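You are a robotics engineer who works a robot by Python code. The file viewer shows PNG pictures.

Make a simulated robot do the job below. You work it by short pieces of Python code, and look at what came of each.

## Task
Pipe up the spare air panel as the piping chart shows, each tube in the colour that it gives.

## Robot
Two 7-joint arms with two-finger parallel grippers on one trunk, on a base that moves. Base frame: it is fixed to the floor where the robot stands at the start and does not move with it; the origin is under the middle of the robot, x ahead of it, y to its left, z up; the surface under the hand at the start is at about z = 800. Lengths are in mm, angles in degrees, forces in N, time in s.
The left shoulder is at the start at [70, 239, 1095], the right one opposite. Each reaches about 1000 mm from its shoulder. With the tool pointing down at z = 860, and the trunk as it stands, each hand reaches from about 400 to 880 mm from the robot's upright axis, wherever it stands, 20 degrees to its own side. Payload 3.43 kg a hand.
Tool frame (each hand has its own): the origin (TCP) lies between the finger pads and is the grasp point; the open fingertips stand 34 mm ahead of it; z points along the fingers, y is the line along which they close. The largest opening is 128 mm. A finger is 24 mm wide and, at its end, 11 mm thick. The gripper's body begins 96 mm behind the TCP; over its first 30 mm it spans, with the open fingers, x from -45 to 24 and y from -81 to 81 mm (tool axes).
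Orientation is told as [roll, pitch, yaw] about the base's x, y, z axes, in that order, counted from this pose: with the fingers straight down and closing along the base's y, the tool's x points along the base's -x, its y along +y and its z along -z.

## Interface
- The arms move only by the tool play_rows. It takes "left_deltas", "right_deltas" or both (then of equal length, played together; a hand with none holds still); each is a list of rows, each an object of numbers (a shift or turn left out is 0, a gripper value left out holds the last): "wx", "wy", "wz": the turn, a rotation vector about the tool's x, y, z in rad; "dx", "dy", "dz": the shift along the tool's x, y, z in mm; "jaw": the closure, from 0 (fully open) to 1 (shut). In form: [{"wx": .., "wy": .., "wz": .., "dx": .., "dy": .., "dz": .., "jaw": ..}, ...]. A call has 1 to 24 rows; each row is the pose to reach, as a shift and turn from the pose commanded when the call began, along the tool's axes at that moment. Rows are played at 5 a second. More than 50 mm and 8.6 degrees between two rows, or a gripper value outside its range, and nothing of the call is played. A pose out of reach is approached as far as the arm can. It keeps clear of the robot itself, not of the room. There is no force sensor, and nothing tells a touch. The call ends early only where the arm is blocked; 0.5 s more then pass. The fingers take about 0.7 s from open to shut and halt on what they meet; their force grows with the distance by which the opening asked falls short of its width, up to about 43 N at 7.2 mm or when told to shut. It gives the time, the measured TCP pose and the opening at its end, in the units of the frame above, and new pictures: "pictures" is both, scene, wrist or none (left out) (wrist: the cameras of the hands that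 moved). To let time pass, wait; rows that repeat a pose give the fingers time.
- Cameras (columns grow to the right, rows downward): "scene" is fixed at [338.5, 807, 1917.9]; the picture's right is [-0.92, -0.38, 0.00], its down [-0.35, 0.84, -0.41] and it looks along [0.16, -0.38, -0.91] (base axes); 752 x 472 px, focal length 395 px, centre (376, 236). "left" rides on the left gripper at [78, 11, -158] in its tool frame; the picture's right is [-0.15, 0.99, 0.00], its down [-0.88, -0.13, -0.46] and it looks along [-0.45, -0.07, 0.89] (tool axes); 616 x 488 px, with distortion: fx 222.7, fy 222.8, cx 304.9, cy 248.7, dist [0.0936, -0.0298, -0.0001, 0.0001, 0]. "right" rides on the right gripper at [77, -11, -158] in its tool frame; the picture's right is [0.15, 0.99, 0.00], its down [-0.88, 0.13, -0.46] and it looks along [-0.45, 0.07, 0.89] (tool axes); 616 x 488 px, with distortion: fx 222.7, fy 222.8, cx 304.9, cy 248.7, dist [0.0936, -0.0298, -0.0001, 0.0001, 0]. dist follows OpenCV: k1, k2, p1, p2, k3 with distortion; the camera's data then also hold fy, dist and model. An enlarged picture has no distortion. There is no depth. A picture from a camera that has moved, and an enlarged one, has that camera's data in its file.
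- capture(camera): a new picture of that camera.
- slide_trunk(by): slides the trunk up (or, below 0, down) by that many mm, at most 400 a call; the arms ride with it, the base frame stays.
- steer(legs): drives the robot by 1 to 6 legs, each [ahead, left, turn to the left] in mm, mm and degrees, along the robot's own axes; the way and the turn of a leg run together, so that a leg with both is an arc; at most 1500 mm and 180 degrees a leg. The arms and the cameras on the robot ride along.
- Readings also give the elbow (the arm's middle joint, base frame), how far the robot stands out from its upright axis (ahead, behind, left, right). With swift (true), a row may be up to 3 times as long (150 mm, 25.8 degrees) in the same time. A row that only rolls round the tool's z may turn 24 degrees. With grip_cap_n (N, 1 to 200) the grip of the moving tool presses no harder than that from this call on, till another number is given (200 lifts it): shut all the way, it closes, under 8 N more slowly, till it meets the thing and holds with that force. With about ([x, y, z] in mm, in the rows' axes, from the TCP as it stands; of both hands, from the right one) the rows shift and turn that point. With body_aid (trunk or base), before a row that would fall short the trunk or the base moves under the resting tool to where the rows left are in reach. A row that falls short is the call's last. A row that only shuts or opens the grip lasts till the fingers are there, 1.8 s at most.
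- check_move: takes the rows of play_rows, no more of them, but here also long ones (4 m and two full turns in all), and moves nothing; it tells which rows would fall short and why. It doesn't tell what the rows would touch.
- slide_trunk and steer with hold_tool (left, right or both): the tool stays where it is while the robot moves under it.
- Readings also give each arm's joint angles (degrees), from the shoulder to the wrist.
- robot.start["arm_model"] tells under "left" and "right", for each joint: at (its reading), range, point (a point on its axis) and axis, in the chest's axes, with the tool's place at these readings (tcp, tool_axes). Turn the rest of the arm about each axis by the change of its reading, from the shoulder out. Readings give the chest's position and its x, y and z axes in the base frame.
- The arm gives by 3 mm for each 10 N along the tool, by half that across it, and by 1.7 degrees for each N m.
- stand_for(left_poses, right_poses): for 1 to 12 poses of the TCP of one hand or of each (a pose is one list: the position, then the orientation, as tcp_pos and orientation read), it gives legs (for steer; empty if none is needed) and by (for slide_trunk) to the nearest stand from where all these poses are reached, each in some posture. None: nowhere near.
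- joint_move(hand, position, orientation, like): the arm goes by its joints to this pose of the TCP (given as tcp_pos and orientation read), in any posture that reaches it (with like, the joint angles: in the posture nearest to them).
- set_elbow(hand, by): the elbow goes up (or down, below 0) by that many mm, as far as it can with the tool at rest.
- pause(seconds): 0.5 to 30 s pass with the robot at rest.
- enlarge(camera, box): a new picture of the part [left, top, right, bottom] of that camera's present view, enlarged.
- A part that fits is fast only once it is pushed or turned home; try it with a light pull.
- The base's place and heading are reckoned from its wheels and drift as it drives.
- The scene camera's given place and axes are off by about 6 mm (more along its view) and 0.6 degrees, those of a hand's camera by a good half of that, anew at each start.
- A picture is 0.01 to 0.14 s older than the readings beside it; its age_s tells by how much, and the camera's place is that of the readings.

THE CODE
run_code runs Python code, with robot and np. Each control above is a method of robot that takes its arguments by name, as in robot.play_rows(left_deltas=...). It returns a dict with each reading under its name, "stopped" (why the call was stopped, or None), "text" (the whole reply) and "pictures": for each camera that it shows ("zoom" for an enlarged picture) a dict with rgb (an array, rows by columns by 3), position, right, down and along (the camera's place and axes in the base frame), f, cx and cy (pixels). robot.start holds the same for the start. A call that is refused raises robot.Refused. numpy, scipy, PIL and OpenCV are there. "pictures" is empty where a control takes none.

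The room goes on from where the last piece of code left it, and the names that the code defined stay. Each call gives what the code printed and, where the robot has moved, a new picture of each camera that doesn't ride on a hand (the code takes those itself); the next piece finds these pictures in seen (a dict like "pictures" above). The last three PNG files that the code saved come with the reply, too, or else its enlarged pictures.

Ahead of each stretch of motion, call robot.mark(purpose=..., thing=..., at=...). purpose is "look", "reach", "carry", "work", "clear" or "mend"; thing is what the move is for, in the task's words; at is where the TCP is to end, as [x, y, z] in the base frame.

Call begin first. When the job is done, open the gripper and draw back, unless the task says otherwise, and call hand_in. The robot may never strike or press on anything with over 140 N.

Request:
begin()

```text
The code runs in /workdir/runs/start0.
t: 0.0
left_tcp_pos: [456.3, 422.3, 1119.9]
left_orientation: [-0.1, 0.0, 0.0]
left_finger_gap: 127.8
left_joint angles: [123.4, 67.7, -88.3, 110.0, 114.6, -115.3, 48.2]
left_elbow: [231.3, 623.2, 1202.0]
right_tcp_pos: [715.1, -27.1, 1075.8]
right_orientation: [0.0, 0.0, -0.2]
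right_finger_gap: 128.0
right_joint angles: [104.3, 6.6, -79.1, 55.5, -85.1, 108.1, -128.9]
right_elbow: [485.8, -256.6, 1208.0]
trunk travel left (down, up): [-575.0, 365.0]
robot x, y, heading: [-1.3, 1.9, 0.2]
stands out: [771.0, 299.0, 700.0, 337.0]
chest position: [3.6, 0.4, 1094.0]
chest axes: [[1.0, 0.0, -0.0041], [0.0, 1.0, -0.0017], [0.0041, 0.0017, 1.0]]
at 0 s; pictures: scene
```

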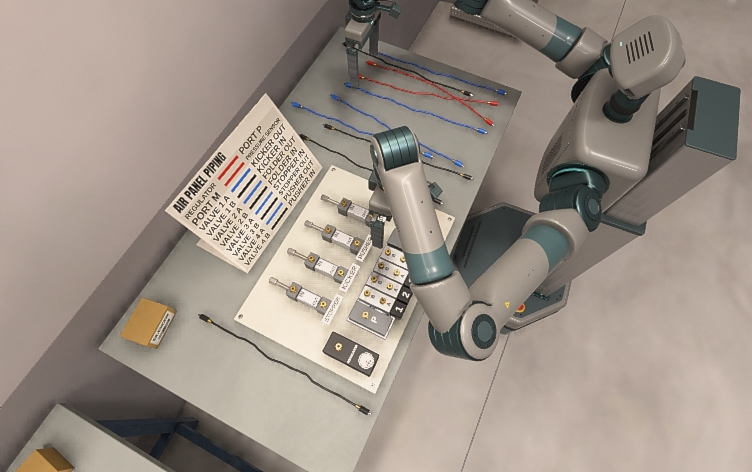

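```python
import json
print({k:(v if k not in('pictures','arm_model','text') else None) for k,v in robot.start.items()})
print(robot.start['arm_model'])
from PIL import Image
def save(p,name,scale=1):
    im=Image.fromarray(p['rgb'])
    if scale!=1: im=im.resize((int(im.width*scale),int(im.height*scale)),Image.LANCZOS)
    im.save(name)
r=robot.enlarge(camera='scene',box=[160,85,330,280]); save(r['pictures']['zoom'],'chart.png'); print(r['pictures']['zoom']['rgb'].shape)
L0=robot.capture(camera='left')['pictures']['left']; save(L0,'l0.png',2)
R0=robot.capture(camera='right')['pictures']['right']; save(R0,'r0.png',2)
print({k:v for k,v in L0.items() if k!='rgb'})
```

```text
{'stopped': None, 'text': None, 't': 0.0, 'left_tcp_pos': [456.3, 422.3, 1119.9], 'left_orientation': [-0.1, 0.0, 0.0], 'left_finger_gap': 127.8, 'left_joint angles': [123.4, 67.7, -88.3, 110.0, 114.6, -115.3, 48.2], 'left_elbow': [231.3, 623.2, 1202.0], 'right_tcp_pos': [715.1, -27.1, 1075.8], 'right_orientation': [0.0, 0.0, -0.2], 'right_finger_gap': 128.0, 'right_joint angles': [104.3, 6.6, -79.1, 55.5, -85.1, 108.1, -128.9], 'right_elbow': [485.8, -256.6, 1208.0], 'trunk travel left (down, up)': [-575.0, 365.0], 'robot x, y, heading': [-1.3, 1.9, 0.2], 'stands out': [771.0, 299.0, 700.0, 337.0], 'chest position': [3.6, 0.4, 1094.0], 'chest axes': [[1.0, 0.0, -0.0041], [0.0, 1.0, -0.0017], [0.0041, 0.0017, 1.0]], 'pictures': None, 'arm_model': None}
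{'left': {'at': [123.37, 67.65, -88.35, 110.04, 114.63, -115.3, 48.18], 'range': [[-66.0, 170.0], [-23.0, 147.0], [-147.0, 147.0], [2.0, 144.0], [-164.0, 164.0], [-115.0, 115.0], [-172.0, 172.0]], 'point': [[65.5, 161.4, 0.9], [65.5, 237.5, 1.0], [106.2, 356.4, 28.3], [225.8, 621.2, 109.3], [308.5, 572.6, 168.2], [445.8, 418.2, 266.6], [446.2, 418.3, 211.6]], 'axis': [[0.0, -1.0, -0.0017], [-0.5535, -0.0014, 0.8328], [-0.3166, -0.9245, -0.212], [0.5755, -0.0095, -0.8178], [-0.5999, 0.6747, -0.43], [-0.7451, -0.6669, -0.0069], [-0.0071, -0.0025, 1.0]], 'slides': [False, False, False, False, False, False, False], 'tcp': [447.5, 418.8, 30.6], 'tool_axes': [[-1.0, -0.0001, -0.0071], [-0.0002, 1.0, 0.0025], [0.0071, 0.0025, -1.0]]}, 'right': {'at': [104.32, 6.64, -79.11, 55.51, -85.13, 108.08, -128.95], 'range': [[-66.0, 170.0], [-23.0, 147.0], [-147.0, 147.0], [2.0, 144.0], [-164.0, 164.0], [-115.0, 115.0], [-172.0, 172.0]], 'point': [[65.5, -165.2, 0.3], [65.5, -241.3, 0.2], [189.1, -256.3, 32.3], [479.4, -259.2, 114.1], [568.3, -200.9, 151.0], [704.7, -32.0, 223.5], [705.1, -31.9, 168.5]], 'axis': [[0.0, -1.0, -0.0017], [0.2514, 0.0017, -0.9679], [0.9614, -0.1161, 0.2495], [-0.268, -0.1894, 0.9446], [0.5959, 0.7379, 0.317], [-0.7771, 0.6294, -0.0044], [0.0078, 0.0026, -1.0]], 'slides': [False, False, False, False, False, False, False], 'tcp': [706.5, -31.4, -12.5], 'tool_axes': [[-1.0, 0.001, -0.0078], [0.001, 1.0, 0.0026], [0.0078, 0.0026, -1.0]]}}
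(472, 752, 3)
{'position': array([ 377.7,  433.9, 1277.4]), 'right': array([ 0.145 ,  0.9894, -0.0018]), 'down': array([ 0.8805, -0.1282,  0.4566]), 'along': array([ 0.4515, -0.0678, -0.8897]), 'f': 222.7, 'cx': 304.9, 'cy': 248.7, 'fy': 222.8, 'dist': array([ 0.0936, -0.0298, -0.0001,  0.0001,  0.    ]), 'model': 'radial', 'age_s': 0.025}
at 0 s; pictures: chart.png, l0.png, r0.png
```

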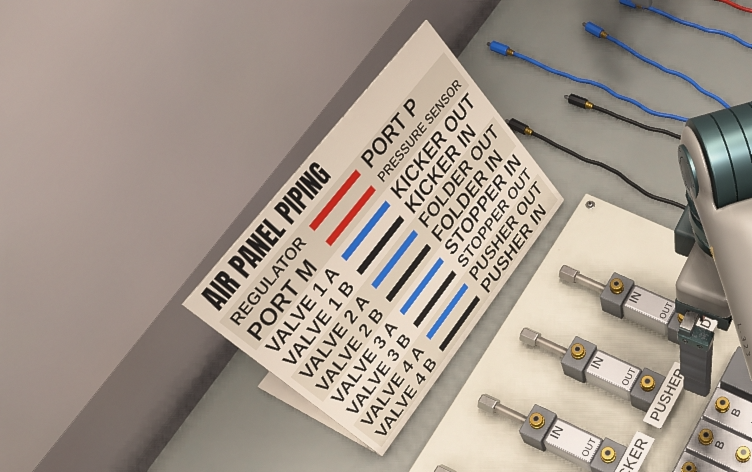

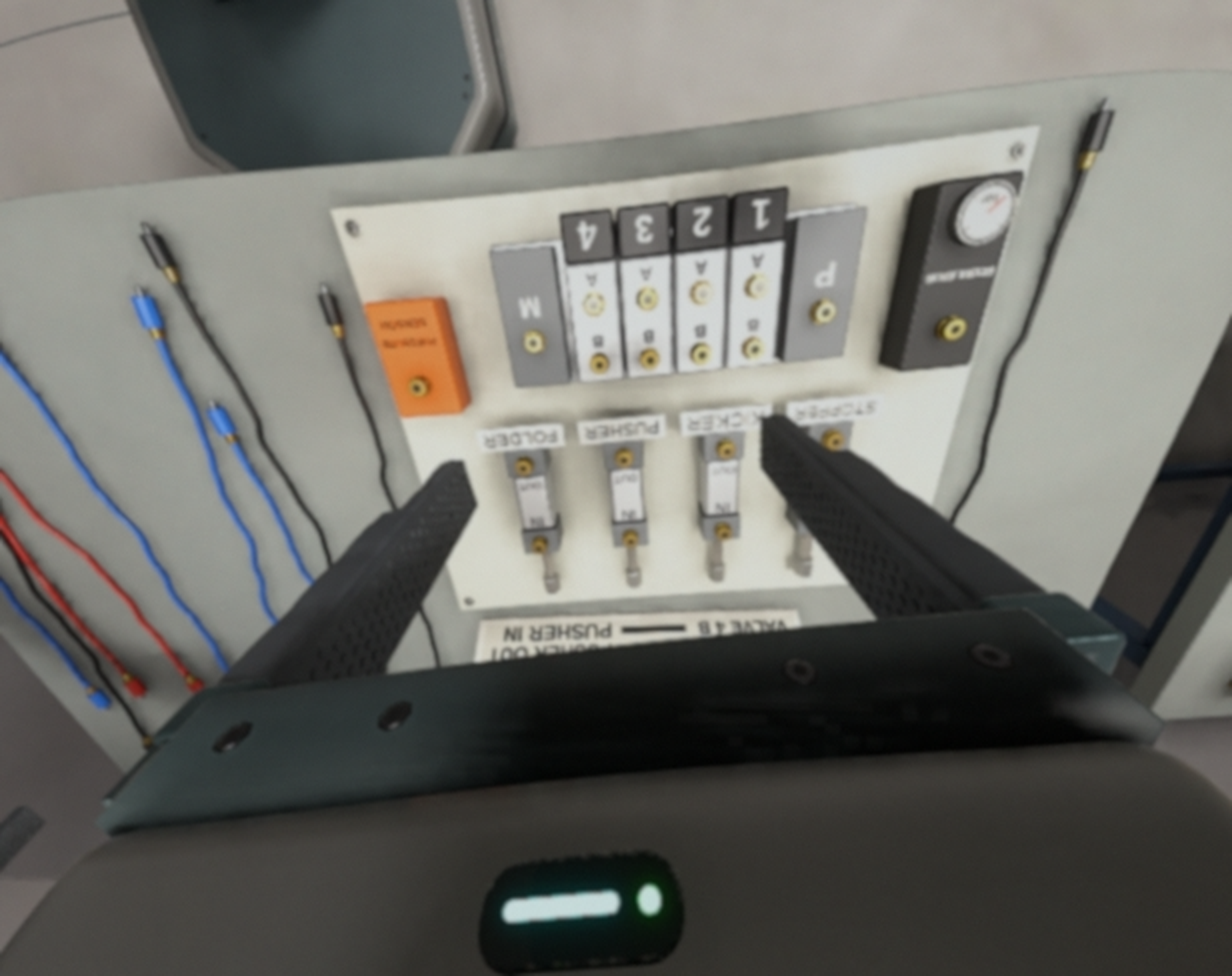

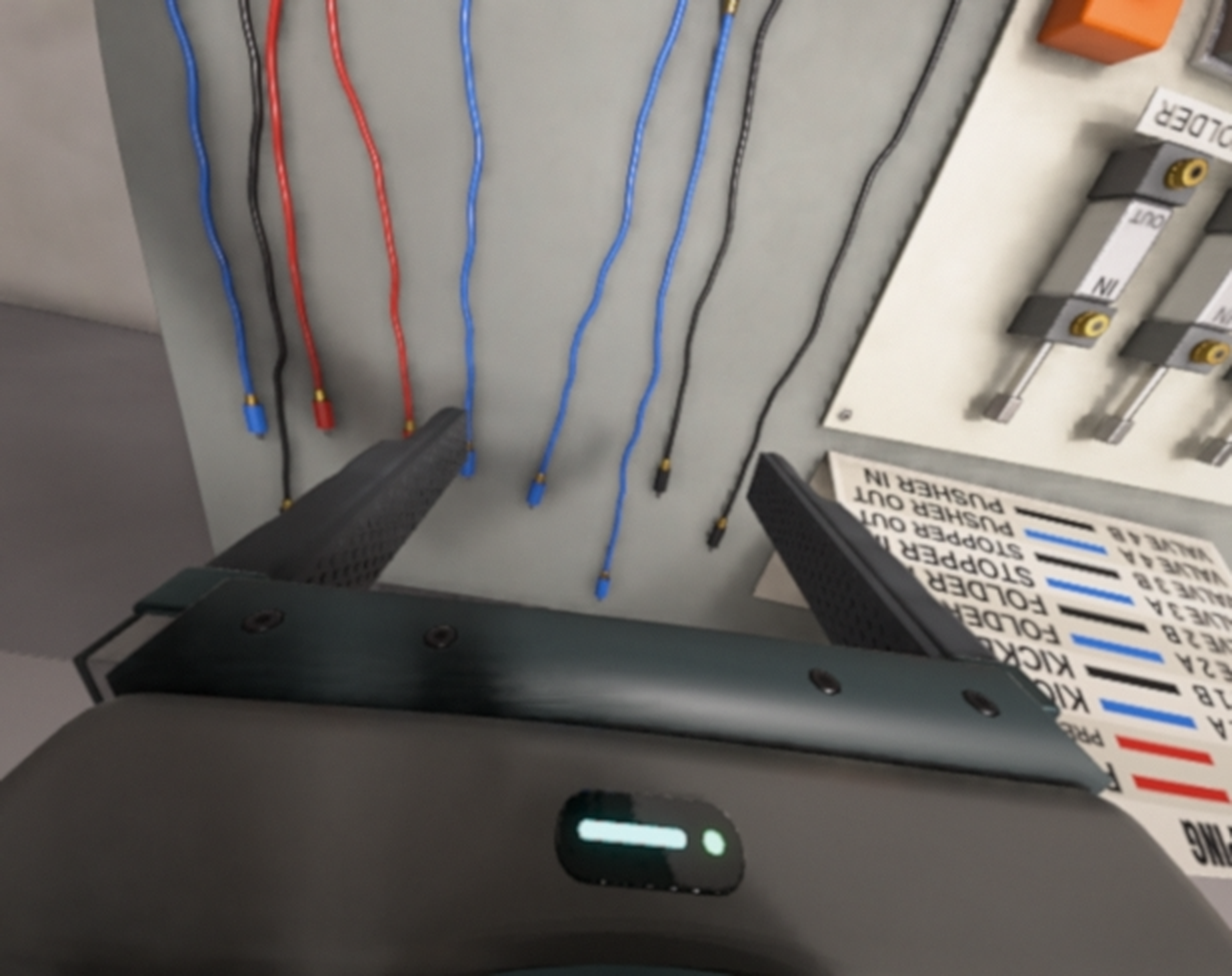

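```python
Z={}
def zoom(cam,box,name=None):
    p=robot.enlarge(camera=cam,box=box)['pictures']['zoom']
    if name: save(p,name); Z[name]=p
    return p
S0=robot.capture(camera='scene')['pictures']['scene']
print({k:v for k,v in S0.items() if k!='rgb'})
p=zoom('scene',[280,30,520,200],'tubes.png'); print({k:v for k,v in p.items() if k!='rgb'})
p=zoom('scene',[260,240,420,400],'panel.png')
p=zoom('scene',[180,290,390,430],'tube1.png')
```

```text
{'position': array([ 338.5,  807. , 1917.9]), 'right': array([-0.9238, -0.3828,  0.    ]), 'down': array([-0.3491,  0.8424, -0.4104]), 'along': array([ 0.1571, -0.3791, -0.9119]), 'f': 395.2, 'cx': 376.0, 'cy': 236.0, 'age_s': 0.089}
{'position': array([ 338.5,  807. , 1917.9]), 'right': array([-0.9238, -0.3828,  0.    ]), 'down': array([-0.3491,  0.8424, -0.4104]), 'along': array([ 0.1571, -0.3791, -0.9119]), 'f': 1097.2, 'cx': 309.4, 'cy': 572.0, 'age_s': 0.089}
at 0 s; pictures: tubes.png, panel.png, tube1.png
```

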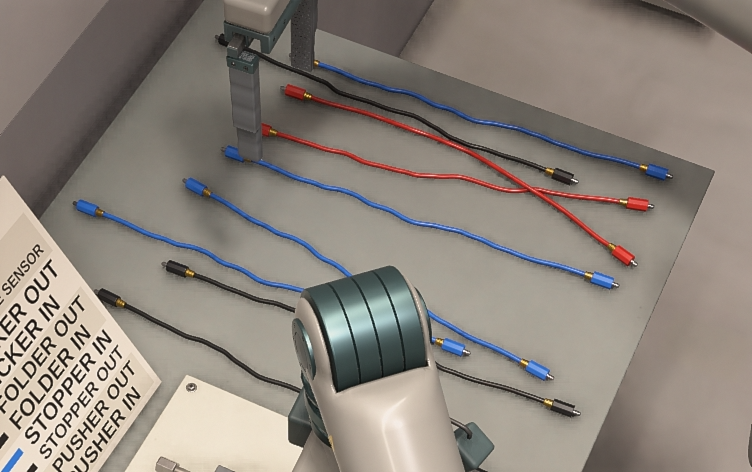

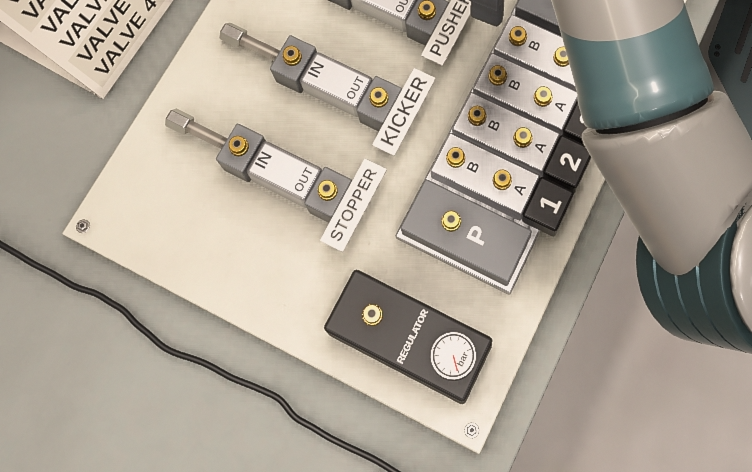

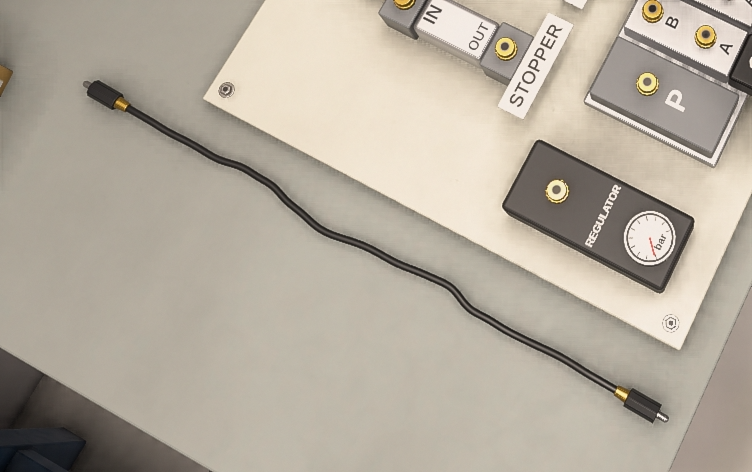

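```python
p=zoom('left',[230,80,450,220],'lz1.png'); print({k:v for k,v in p.items() if k!='rgb'},p['rgb'].shape)
p=zoom('left',[230,190,450,310],'lz2.png')
p=zoom('right',[240,215,380,315],'rz1.png')
```

```text
{'position': array([ 377.7,  433.9, 1277.4]), 'right': array([ 0.145 ,  0.9894, -0.0018]), 'down': array([ 0.8805, -0.1282,  0.4566]), 'along': array([ 0.4515, -0.0678, -0.8897]), 'f': 639.7, 'cx': 212.7, 'cy': 516.0, 'age_s': 0.025} (488, 616, 3)
at 0 s; pictures: lz1.png, lz2.png, rz1.png
```

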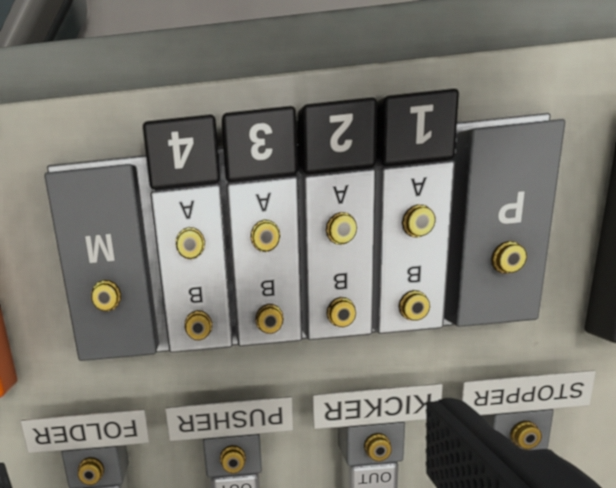

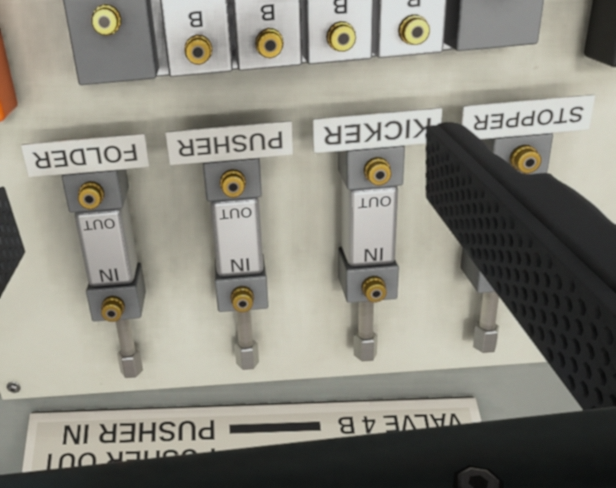

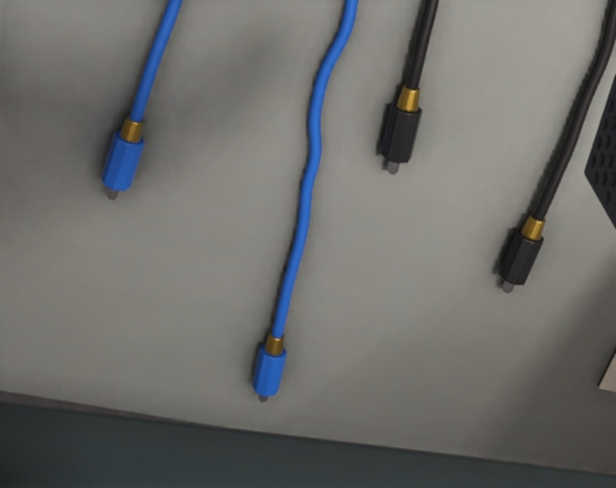

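```python
import cv2
c=Z.get('chart') or zoom('scene',[160,85,330,280])
src=np.float32([[183,303],[427,20],[565,203],[383,456]])
dst=np.float32([[0,0],[900,0],[900,750],[0,750]])
Image.fromarray(cv2.warpPerspective(c['rgb'],cv2.getPerspectiveTransform(src,dst),(900,750),flags=cv2.INTER_CUBIC)).save('chart_r.png')
a=zoom('scene',[335,390,385,422]); b=zoom('scene',[120,290,200,355]); 
c2=zoom('scene',[470,80,520,112]); d=zoom('scene',[320,300,390,360])
Image.fromarray(np.vstack([np.hstack([a['rgb'],b['rgb']]),np.hstack([c2['rgb'],d['rgb']])])).save('m1.png')
a=zoom('right',[110,185,180,230]); b=zoom('right',[510,60,616,190]); 
c2=zoom('right',[310,215,375,285]); d=zoom('left',[535,40,575,90])
Image.fromarray(np.vstack([np.hstack([a['rgb'],b['rgb']]),np.hstack([c2['rgb'],d['rgb']])])).save('m2.png')
```

```text
at 0 s; pictures: chart_r.png, m1.png, m2.png
```

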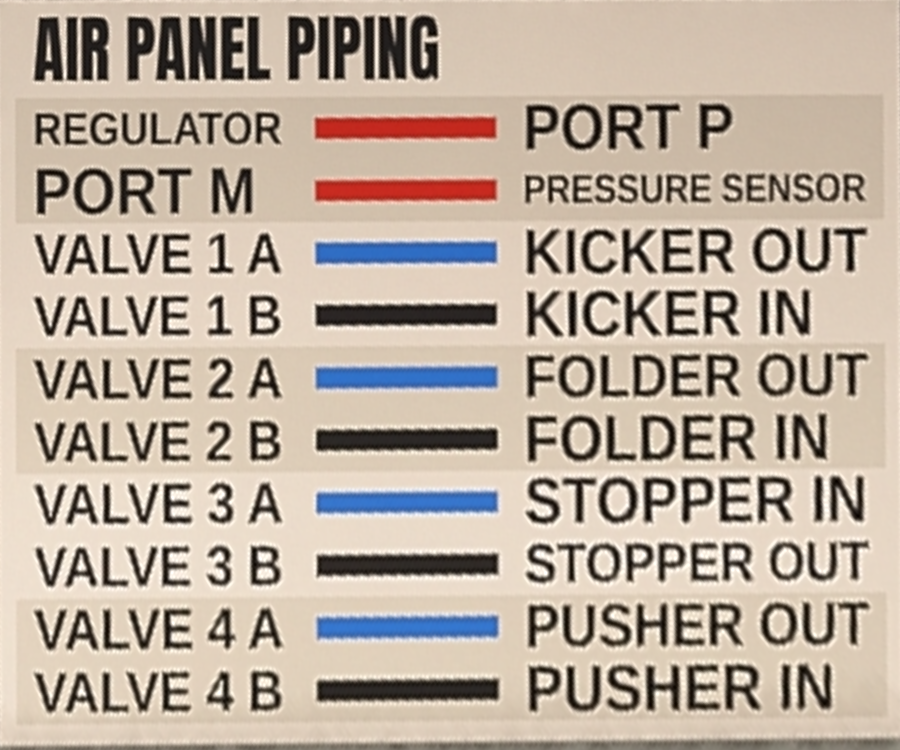

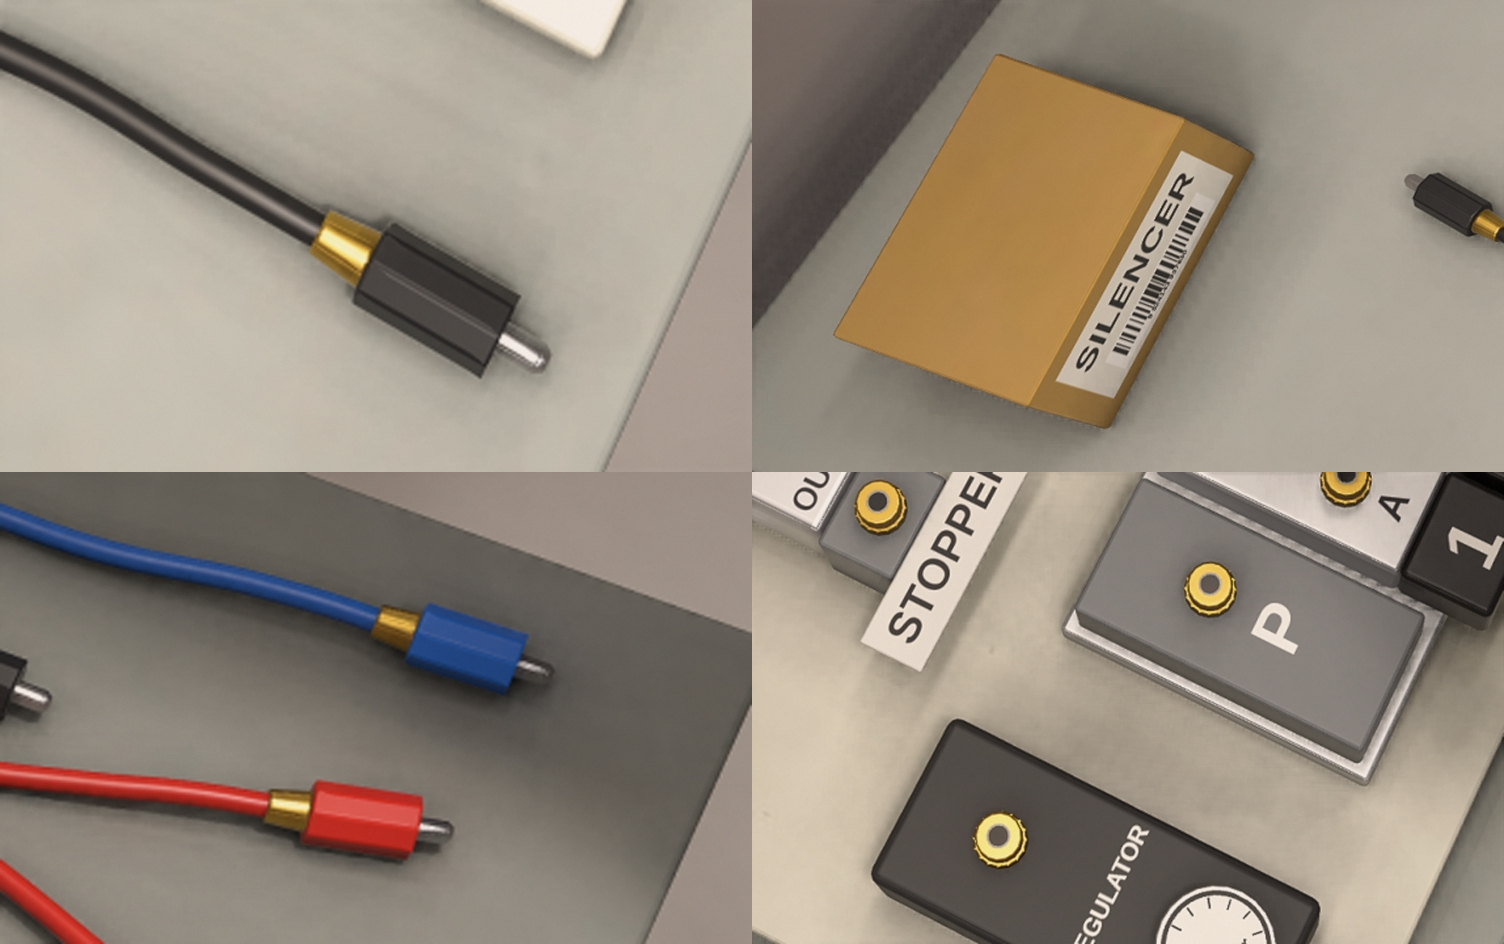

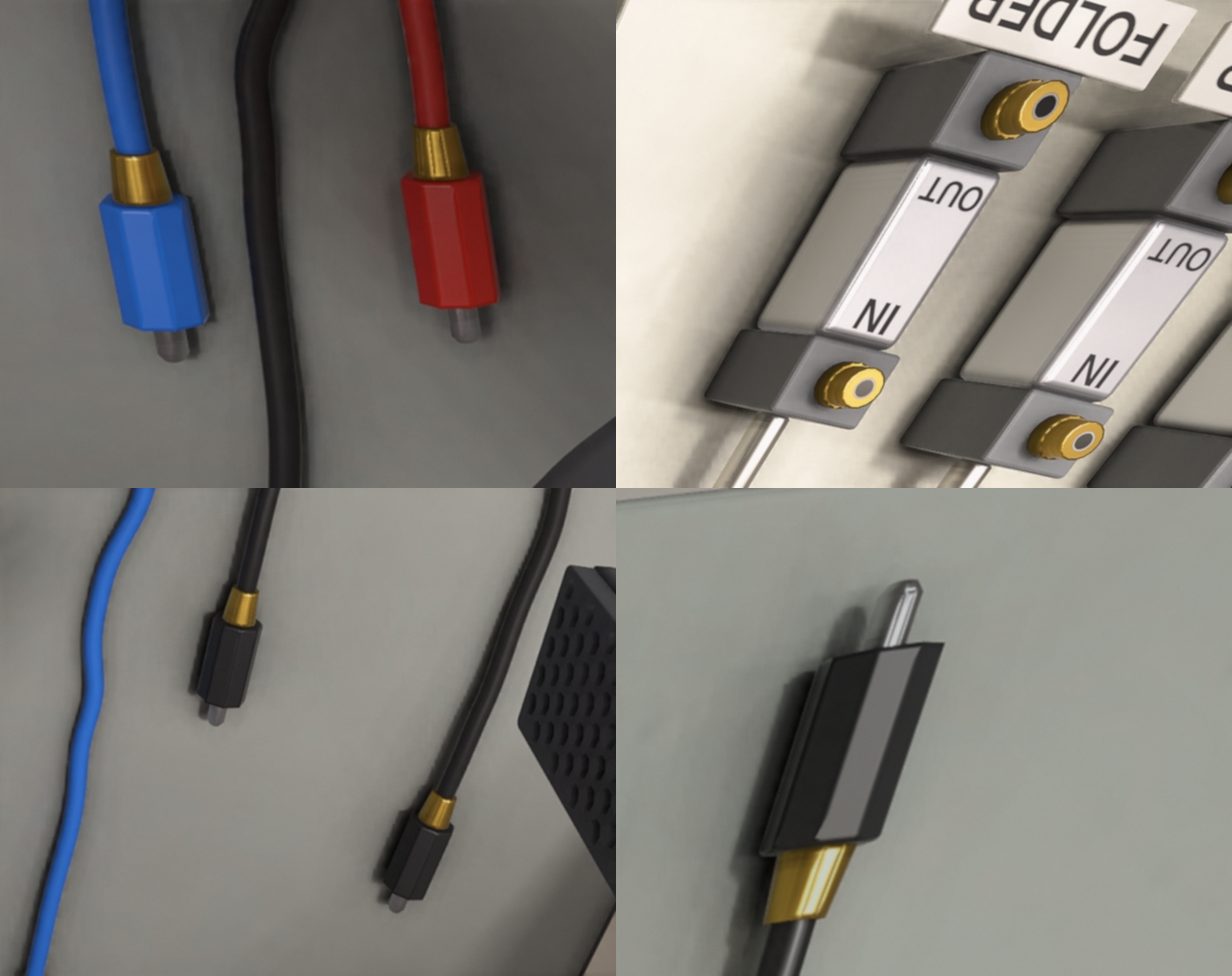

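```python
from scipy.spatial.transform import Rotation as Rot, Slerp
from scipy.optimize import least_squares
np.set_printoptions(precision=2,suppress=True,linewidth=160)
def unit(v): v=np.array(v,float); return v/np.linalg.norm(v)
def camR(p):
    M=np.array([p['right'],p['down'],p['along']],float).T
    U,_,Vt=np.linalg.svd(M); return U@Vt
def proj(p,X):
    X=np.atleast_2d(np.array(X,float)); q=(X-p['position'])@camR(p)
    x=q[:,0]/q[:,2]; y=q[:,1]/q[:,2]
    if p.get('dist') is not None:
        k=p['dist']; r2=x*x+y*y; s=1+k[0]*r2+k[1]*r2*r2
        x,y=x*s+2*k[2]*x*y+k[3]*(r2+2*x*x), y*s+k[2]*(r2+2*y*y)+2*k[3]*x*y
    return np.squeeze(np.stack([p['f']*x+p['cx'],p.get('fy',p['f'])*y+p['cy']],1))
def ray(p,uv):
    x=(uv[0]-p['cx'])/p['f']; y=(uv[1]-p['cy'])/p.get('fy',p['f'])
    if p.get('dist') is not None:
        x,y=cv2.undistortPoints(np.array([[[x,y]]],float),np.eye(3),np.array(p['dist'],float))[0,0]
    return np.array(p['position'],float),unit(camR(p)@[x,y,1])
def onz(p,uv,z):
    o,d=ray(p,uv); return o+d*(z-o[2])/d[2]
def tri(rays):
    A=np.zeros((3,3));b=np.zeros(3)
    for o,d in rays:
        M=np.eye(3)-np.outer(d,d);A+=M;b+=M@o
    X=np.linalg.solve(A,b)
    return X,[float(np.linalg.norm(np.cross(X-o,d))) for o,d in rays]
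# left full-res pixel guesses
gl={'SENS':(418,387),'M':(533,342),'4A':(593,303),'3A':(647,298),'2A':(701,292),'1A':(756,286),'4B':(599,363),'3B':(650,358),'2B':(701,354),'1B':(753,348),'P':(824,313),'REG':(953,329),
'FO':(524,467),'FI':(539,546),'PO':(624,457),'PI':(630,539),'KO':(726,449),'KI':(723,531),'SO':(833,440)}
F0={k:onz(L0,(u/2,v/2),855) for k,(u,v) in gl.items()}
F0['SI']=F0['SO']+F0['KI']-F0['KO']
for k in F0: print(k,F0[k],proj(S0,F0[k]))
def zoomat(cam,X,half=12,full=None):
    full=full or robot.capture(camera=cam)['pictures'][cam]
    u,v=proj(full,X); H,W=full['rgb'].shape[:2]
    hw=half*W/H
    u=min(max(u,hw),W-hw); v=min(max(v,half),H-half)
    return zoom(cam,[float(u-hw),float(v-half),float(u+hw),float(v+half)])
p=zoomat('left',F0['2A'],41,L0); print(p['f']/222.7,p['cx'],p['cy']); save(p,'a.png',2)
p=zoomat('scene',F0['2B'],40,S0); print(p['f']/395.2,p['cx'],p['cy']); save(p,'b.png',2)
```

```text
SENS [452.3  241.99 855.  ] [412.57 209.84]
M [427.66 356.38 855.  ] [406.87 244.72]
4A [404.25 414.64 855.  ] [407.33 264.97]
3A [407.24 460.92 855.  ] [400.53 278.91]
2A [409.76 506.51 855.  ] [393.77 293.12]
1A [412.63 551.94 855.  ] [386.69 307.68]
4B [453.7  411.98 855.  ] [391.57 257.97]
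3B [456.19 458.63 855.  ] [384.7  271.87]
2B [459.75 504.48 855.  ] [377.36 285.81]
1B [461.9  550.31 855.  ] [370.27 300.37]
P [442.95 608.96 855.  ] [368.29 322.77]
REG [474.14 715.96 855.  ] [341.13 356.34]
FO [544.68 319.64 855.  ] [374.7  220.56]
FI [641.38 313.95 855.  ] [346.11 208.13]
PO [548.44 422.71 855.  ] [359.88 249.49]
PI [647.03 416.49 855.  ] [330.06 235.84]
KO [554.92 524.86 855.  ] [343.28 279.77]
KI [651.14 519.01 855.  ] [313.41 265.6 ]
SO [561.1 627.  855. ] [325.62 312.22]
SI [657.32 621.14 855.  ] [294.99 297.04]
6.074988774135609 37.1 849.5
5.89752024291498 368.0 -57.7
at 0 s; pictures: a.png, b.png
```

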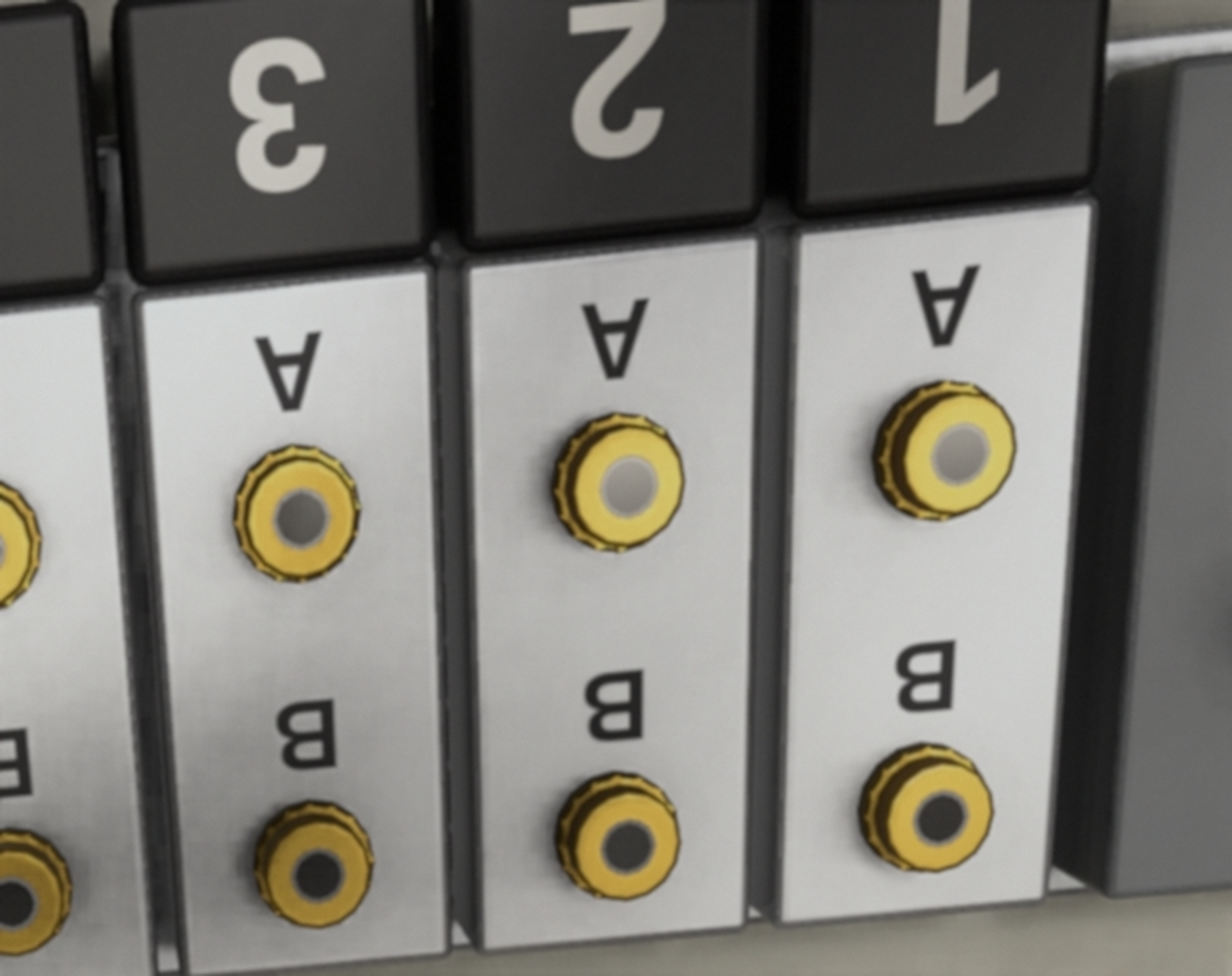

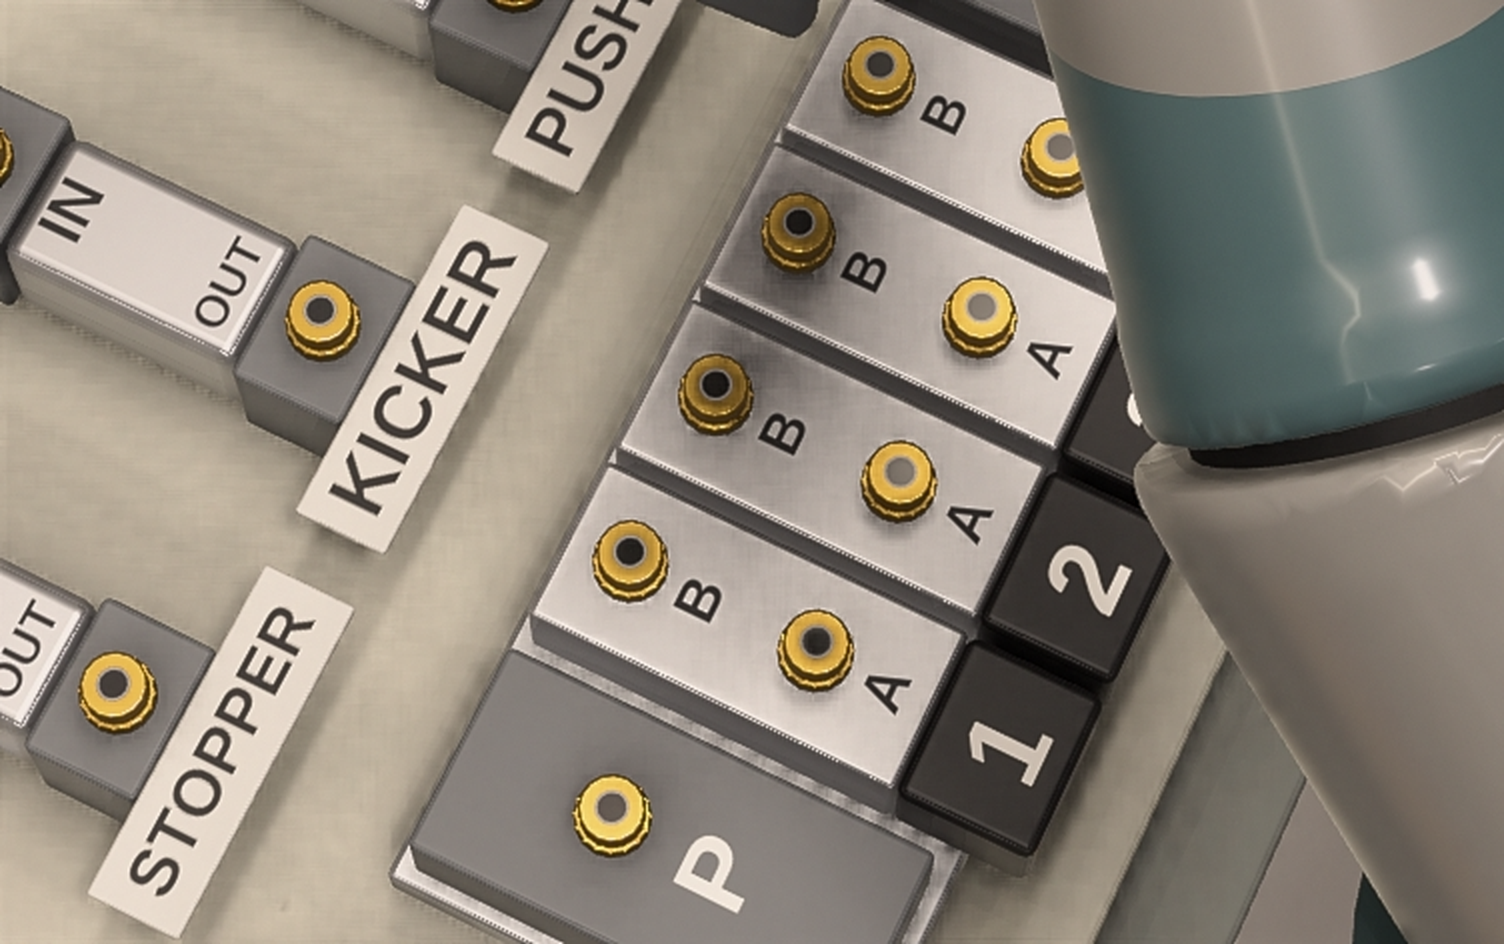

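```python
from scipy import ndimage as ndi
from PIL import ImageDraw
def brassness(rgb):
    a=rgb.astype(float)+6
    return ((a[...,0]+a[...,1])/2-a[...,2])/((a[...,0]+a[...,1])/2)
def holes(p,thr=0.36,minarea=25):
    b=brassness(p['rgb']); a=p['rgb'].astype(float)+6
    m=(b>thr)&(a[...,1]>0.55*a[...,0])
    m=ndi.binary_opening(m,iterations=1)
    h=ndi.binary_fill_holes(m)&~m
    lab,n=ndi.label(h); out=[]
    for i in range(1,n+1):
        ys,xs=np.nonzero(lab==i)
        if len(xs)<minarea: continue
        C=np.cov(np.stack([xs,ys])); ev=np.sqrt(np.linalg.eigvalsh(C))
        fill=len(xs)/(4*np.pi*ev[0]*ev[1])
        if fill>0.93 and ev[0]>0.25*ev[1]: out.append((xs.mean()+0.5,ys.mean()+0.5,2*ev[1],2*ev[0]))
    return out
def findhole(cam,X,full,half=None,maxd=16):
    u,v=proj(full,X);H,W=full['rgb'].shape[:2]
    if not(0<u<W and 0<v<H): return None
    p=zoomat(cam,X,half or 38,full); hs=holes(p)
    best=None
    for h in hs:
        o,d=ray(p,h[:2]); e=np.linalg.norm(np.cross(X-o,d))
        dia=2*h[2]/p['f']*np.dot(X-o,p['along'])
        if e<maxd and 4<dia<13 and(best is None or e<best[0]): best=(e,p,h,dia)
    return best
OBS0={}
for k,X in F0.items():
    OBS0[k]={}
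    for cam,full in(('left',L0),('scene',S0),('right',R0)):
        b=findhole(cam,X,full)
        if b: OBS0[k][cam]=(ray(b[1],b[2][:2]),b[3])
    o=OBS0[k]
    if len(o)>=2:
        Xt,e=tri([v[0] for v in o.values()]); print(k,list(o),Xt,np.array(e),np.array([v[1] for v in o.values()]))
    else: print(k,list(o))
Image.new('RGB',(8,8)).save('x.png')
```

```text
SENS ['left']
M ['left']
4A ['left']
3A ['left']
2A ['left']
1A ['left']
4B ['left']
3B ['left']
2B ['left']
1B ['left']
P ['left']
REG ['left']
FO ['left', 'right'] [539.79 323.01 871.49] [0.11 0.11] [ 8.53 11.87]
FI ['left', 'right'] [634.4  317.48 871.22] [0.35 0.35] [ 8.66 10.83]
PO ['left']
PI ['left', 'right'] [640.15 417.31 871.41] [0.21 0.21] [ 8.63 11.27]
KO ['left']
KI ['left']
SO ['left']
SI []
at 0 s; pictures: x.png
```

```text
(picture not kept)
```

```python
THR={'left':0.40,'right':0.45,'scene':0.55}
def findhole(cam,X,full,half=None,maxd=16,thr=None):
    u,v=proj(full,X);H,W=full['rgb'].shape[:2]
    if not(0<u<W and 0<v<H): return None
    p=zoomat(cam,X,half or (25 if cam=='scene' else 35),full); hs=holes(p,thr or THR[cam])
    best=None
    for h in hs:
        o,d=ray(p,h[:2]); e=np.linalg.norm(np.cross(X-o,d))
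        dia=2*h[2]/p['f']*np.dot(X-o,p['along'])
        if e<maxd and 4<dia<13 and(best is None or e<best[0]): best=(e,p,h,dia)
    return best
for k in gl: F0[k]=onz(L0,(gl[k][0]/2,gl[k][1]/2),871)
F0['SI']=F0['SO']+F0['KI']-F0['KO']
F1={}
for k,X in F0.items():
    OBS0[k]={}
    for cam,full in(('left',L0),('scene',S0),('right',R0)):
        b=findhole(cam,X,full,maxd=22)
        if b: OBS0[k][cam]=(ray(b[1],b[2][:2]),b[3])
    o=OBS0[k]
    if len(o)>=2:
        Xt,e=tri([v[0] for v in o.values()]); print(k,list(o),Xt,np.array(e),np.array([v[1] for v in o.values()])); F1[k]=Xt
    else: print(k,list(o))
    for cam,v in o.items():
        oo,d=v[0]; print('     ',cam,oo+d*(871-oo[2])/d[2])
Image.new('RGB',(8,8)).save('x.png')
```

```text
SENS ['left']
      left [450.73 247.6  871.  ]
M ['left']
      left [426.81 359.21 871.  ]
4A ['left']
      left [404.96 415.45 871.  ]
3A ['left']
      left [407.46 460.53 871.  ]
2A ['left', 'scene'] [416.25 501.99 891.67] [7.97 7.97] [9.29 8.74]
      left [409.89 505.44 871.  ]
      scene [425.98 495.72 871.  ]
1A ['left', 'scene'] [419.11 545.47 889.21] [8.13 8.13] [9.54 8.52]
      left [412.51 550.49 871.  ]
      scene [428.83 540.67 871.  ]
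4B ['left', 'scene'] [457.58 412.27 890.71] [8.38 8.38] [8.27 8.61]
      left [452.83 412.81 871.  ]
      scene [468.32 402.57 871.  ]
3B ['left', 'scene'] [460.43 455.56 888.94] [8.45 8.45] [8.25 8.54]
      left [455.36 457.85 871.  ]
      scene [471.11 447.57 871.  ]
2B ['left', 'scene'] [463.35 499.03 887.03] [8.55 8.55] [8.47 8.42]
      left [457.89 502.7  871.  ]
      scene [473.95 492.57 871.  ]
1B ['left', 'scene'] [466.19 542.82 885.7 ] [8.65 8.65] [8.85 8.48]
      left [460.43 547.67 871.  ]
      scene [476.77 537.55 871.  ]
P ['left']
      left [440.51 603.92 871.  ]
REG ['left']
      left [471.32 707.41 871.  ]
FO ['left', 'right'] [539.78 322.92 871.51] [0.01 0.01] [ 8.31 11.55]
      left [539.99 322.79 871.  ]
      right [539.63 323.43 871.  ]
FI ['left', 'scene', 'right'] [638.62 313.42 876.2 ] [ 7.41 10.63  4.52] [ 8.42  8.58 10.78]
      left [635.04 317.55 871.  ]
      scene [650.3  304.84 871.  ]
      right [634.1  317.49 871.  ]
PO ['left', 'scene'] [552.29 418.62 875.76] [9.01 9.01] [8.2  8.57]
      left [545.63 422.76 871.  ]
      scene [561.3  411.44 871.  ]
PI ['left', 'scene', 'right'] [644.23 412.82 876.43] [ 7.66 10.95  4.41] [ 8.46  8.58 10.95]
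      left [640.55 417.45 871.  ]
      scene [656.42 405.07 871.  ]
      right [639.99 417.75 871.  ]
KO ['left', 'scene'] [556.89 518.01 879.54] [9.17 9.17] [8.64 8.6 ]
      left [551.29 522.65 871.  ]
      scene [567.44 511.47 871.  ]
KI ['left']
      left [646.04 517.25 871.  ]
SO ['left', 'scene'] [562.41 616.47 880.29] [9.38 9.38] [9.02 8.8 ]
      left [556.83 622.49 871.  ]
      scene [573.64 611.42 871.  ]
SI []
at 0 s; pictures: x.png
```

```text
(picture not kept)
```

```python
a=zoom('scene',[335,30,460,108]); b=zoom('scene',[405,65,510,131]); c=zoom('scene',[285,80,385,150]); d=zoom('scene',[405,120,505,190])
SZ=[a,b,c,d]
Image.fromarray(np.vstack([np.hstack([a['rgb'],b['rgb']]),np.hstack([c['rgb'],d['rgb']])])).save('m1.png')
a=zoom('left',[200,200,280,270]); b=zoom('left',[360,190,440,260]); 
c2=zoom('right',[190,180,270,250]); d=zoom('right',[350,210,430,280])
FZ=[a,b,c2,d]
Image.fromarray(np.vstack([np.hstack([a['rgb'],b['rgb']]),np.hstack([c2['rgb'],d['rgb']])])).save('m2.png')
a=zoom('scene',[335,10,395,95]); b=zoom('scene',[350,170,460,260])
Image.fromarray(np.vstack([a['rgb'],b['rgb']])).save('m3.png'); GZ=[a,b]
```

```text
at 0 s; pictures: m1.png, m2.png, m3.png
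```

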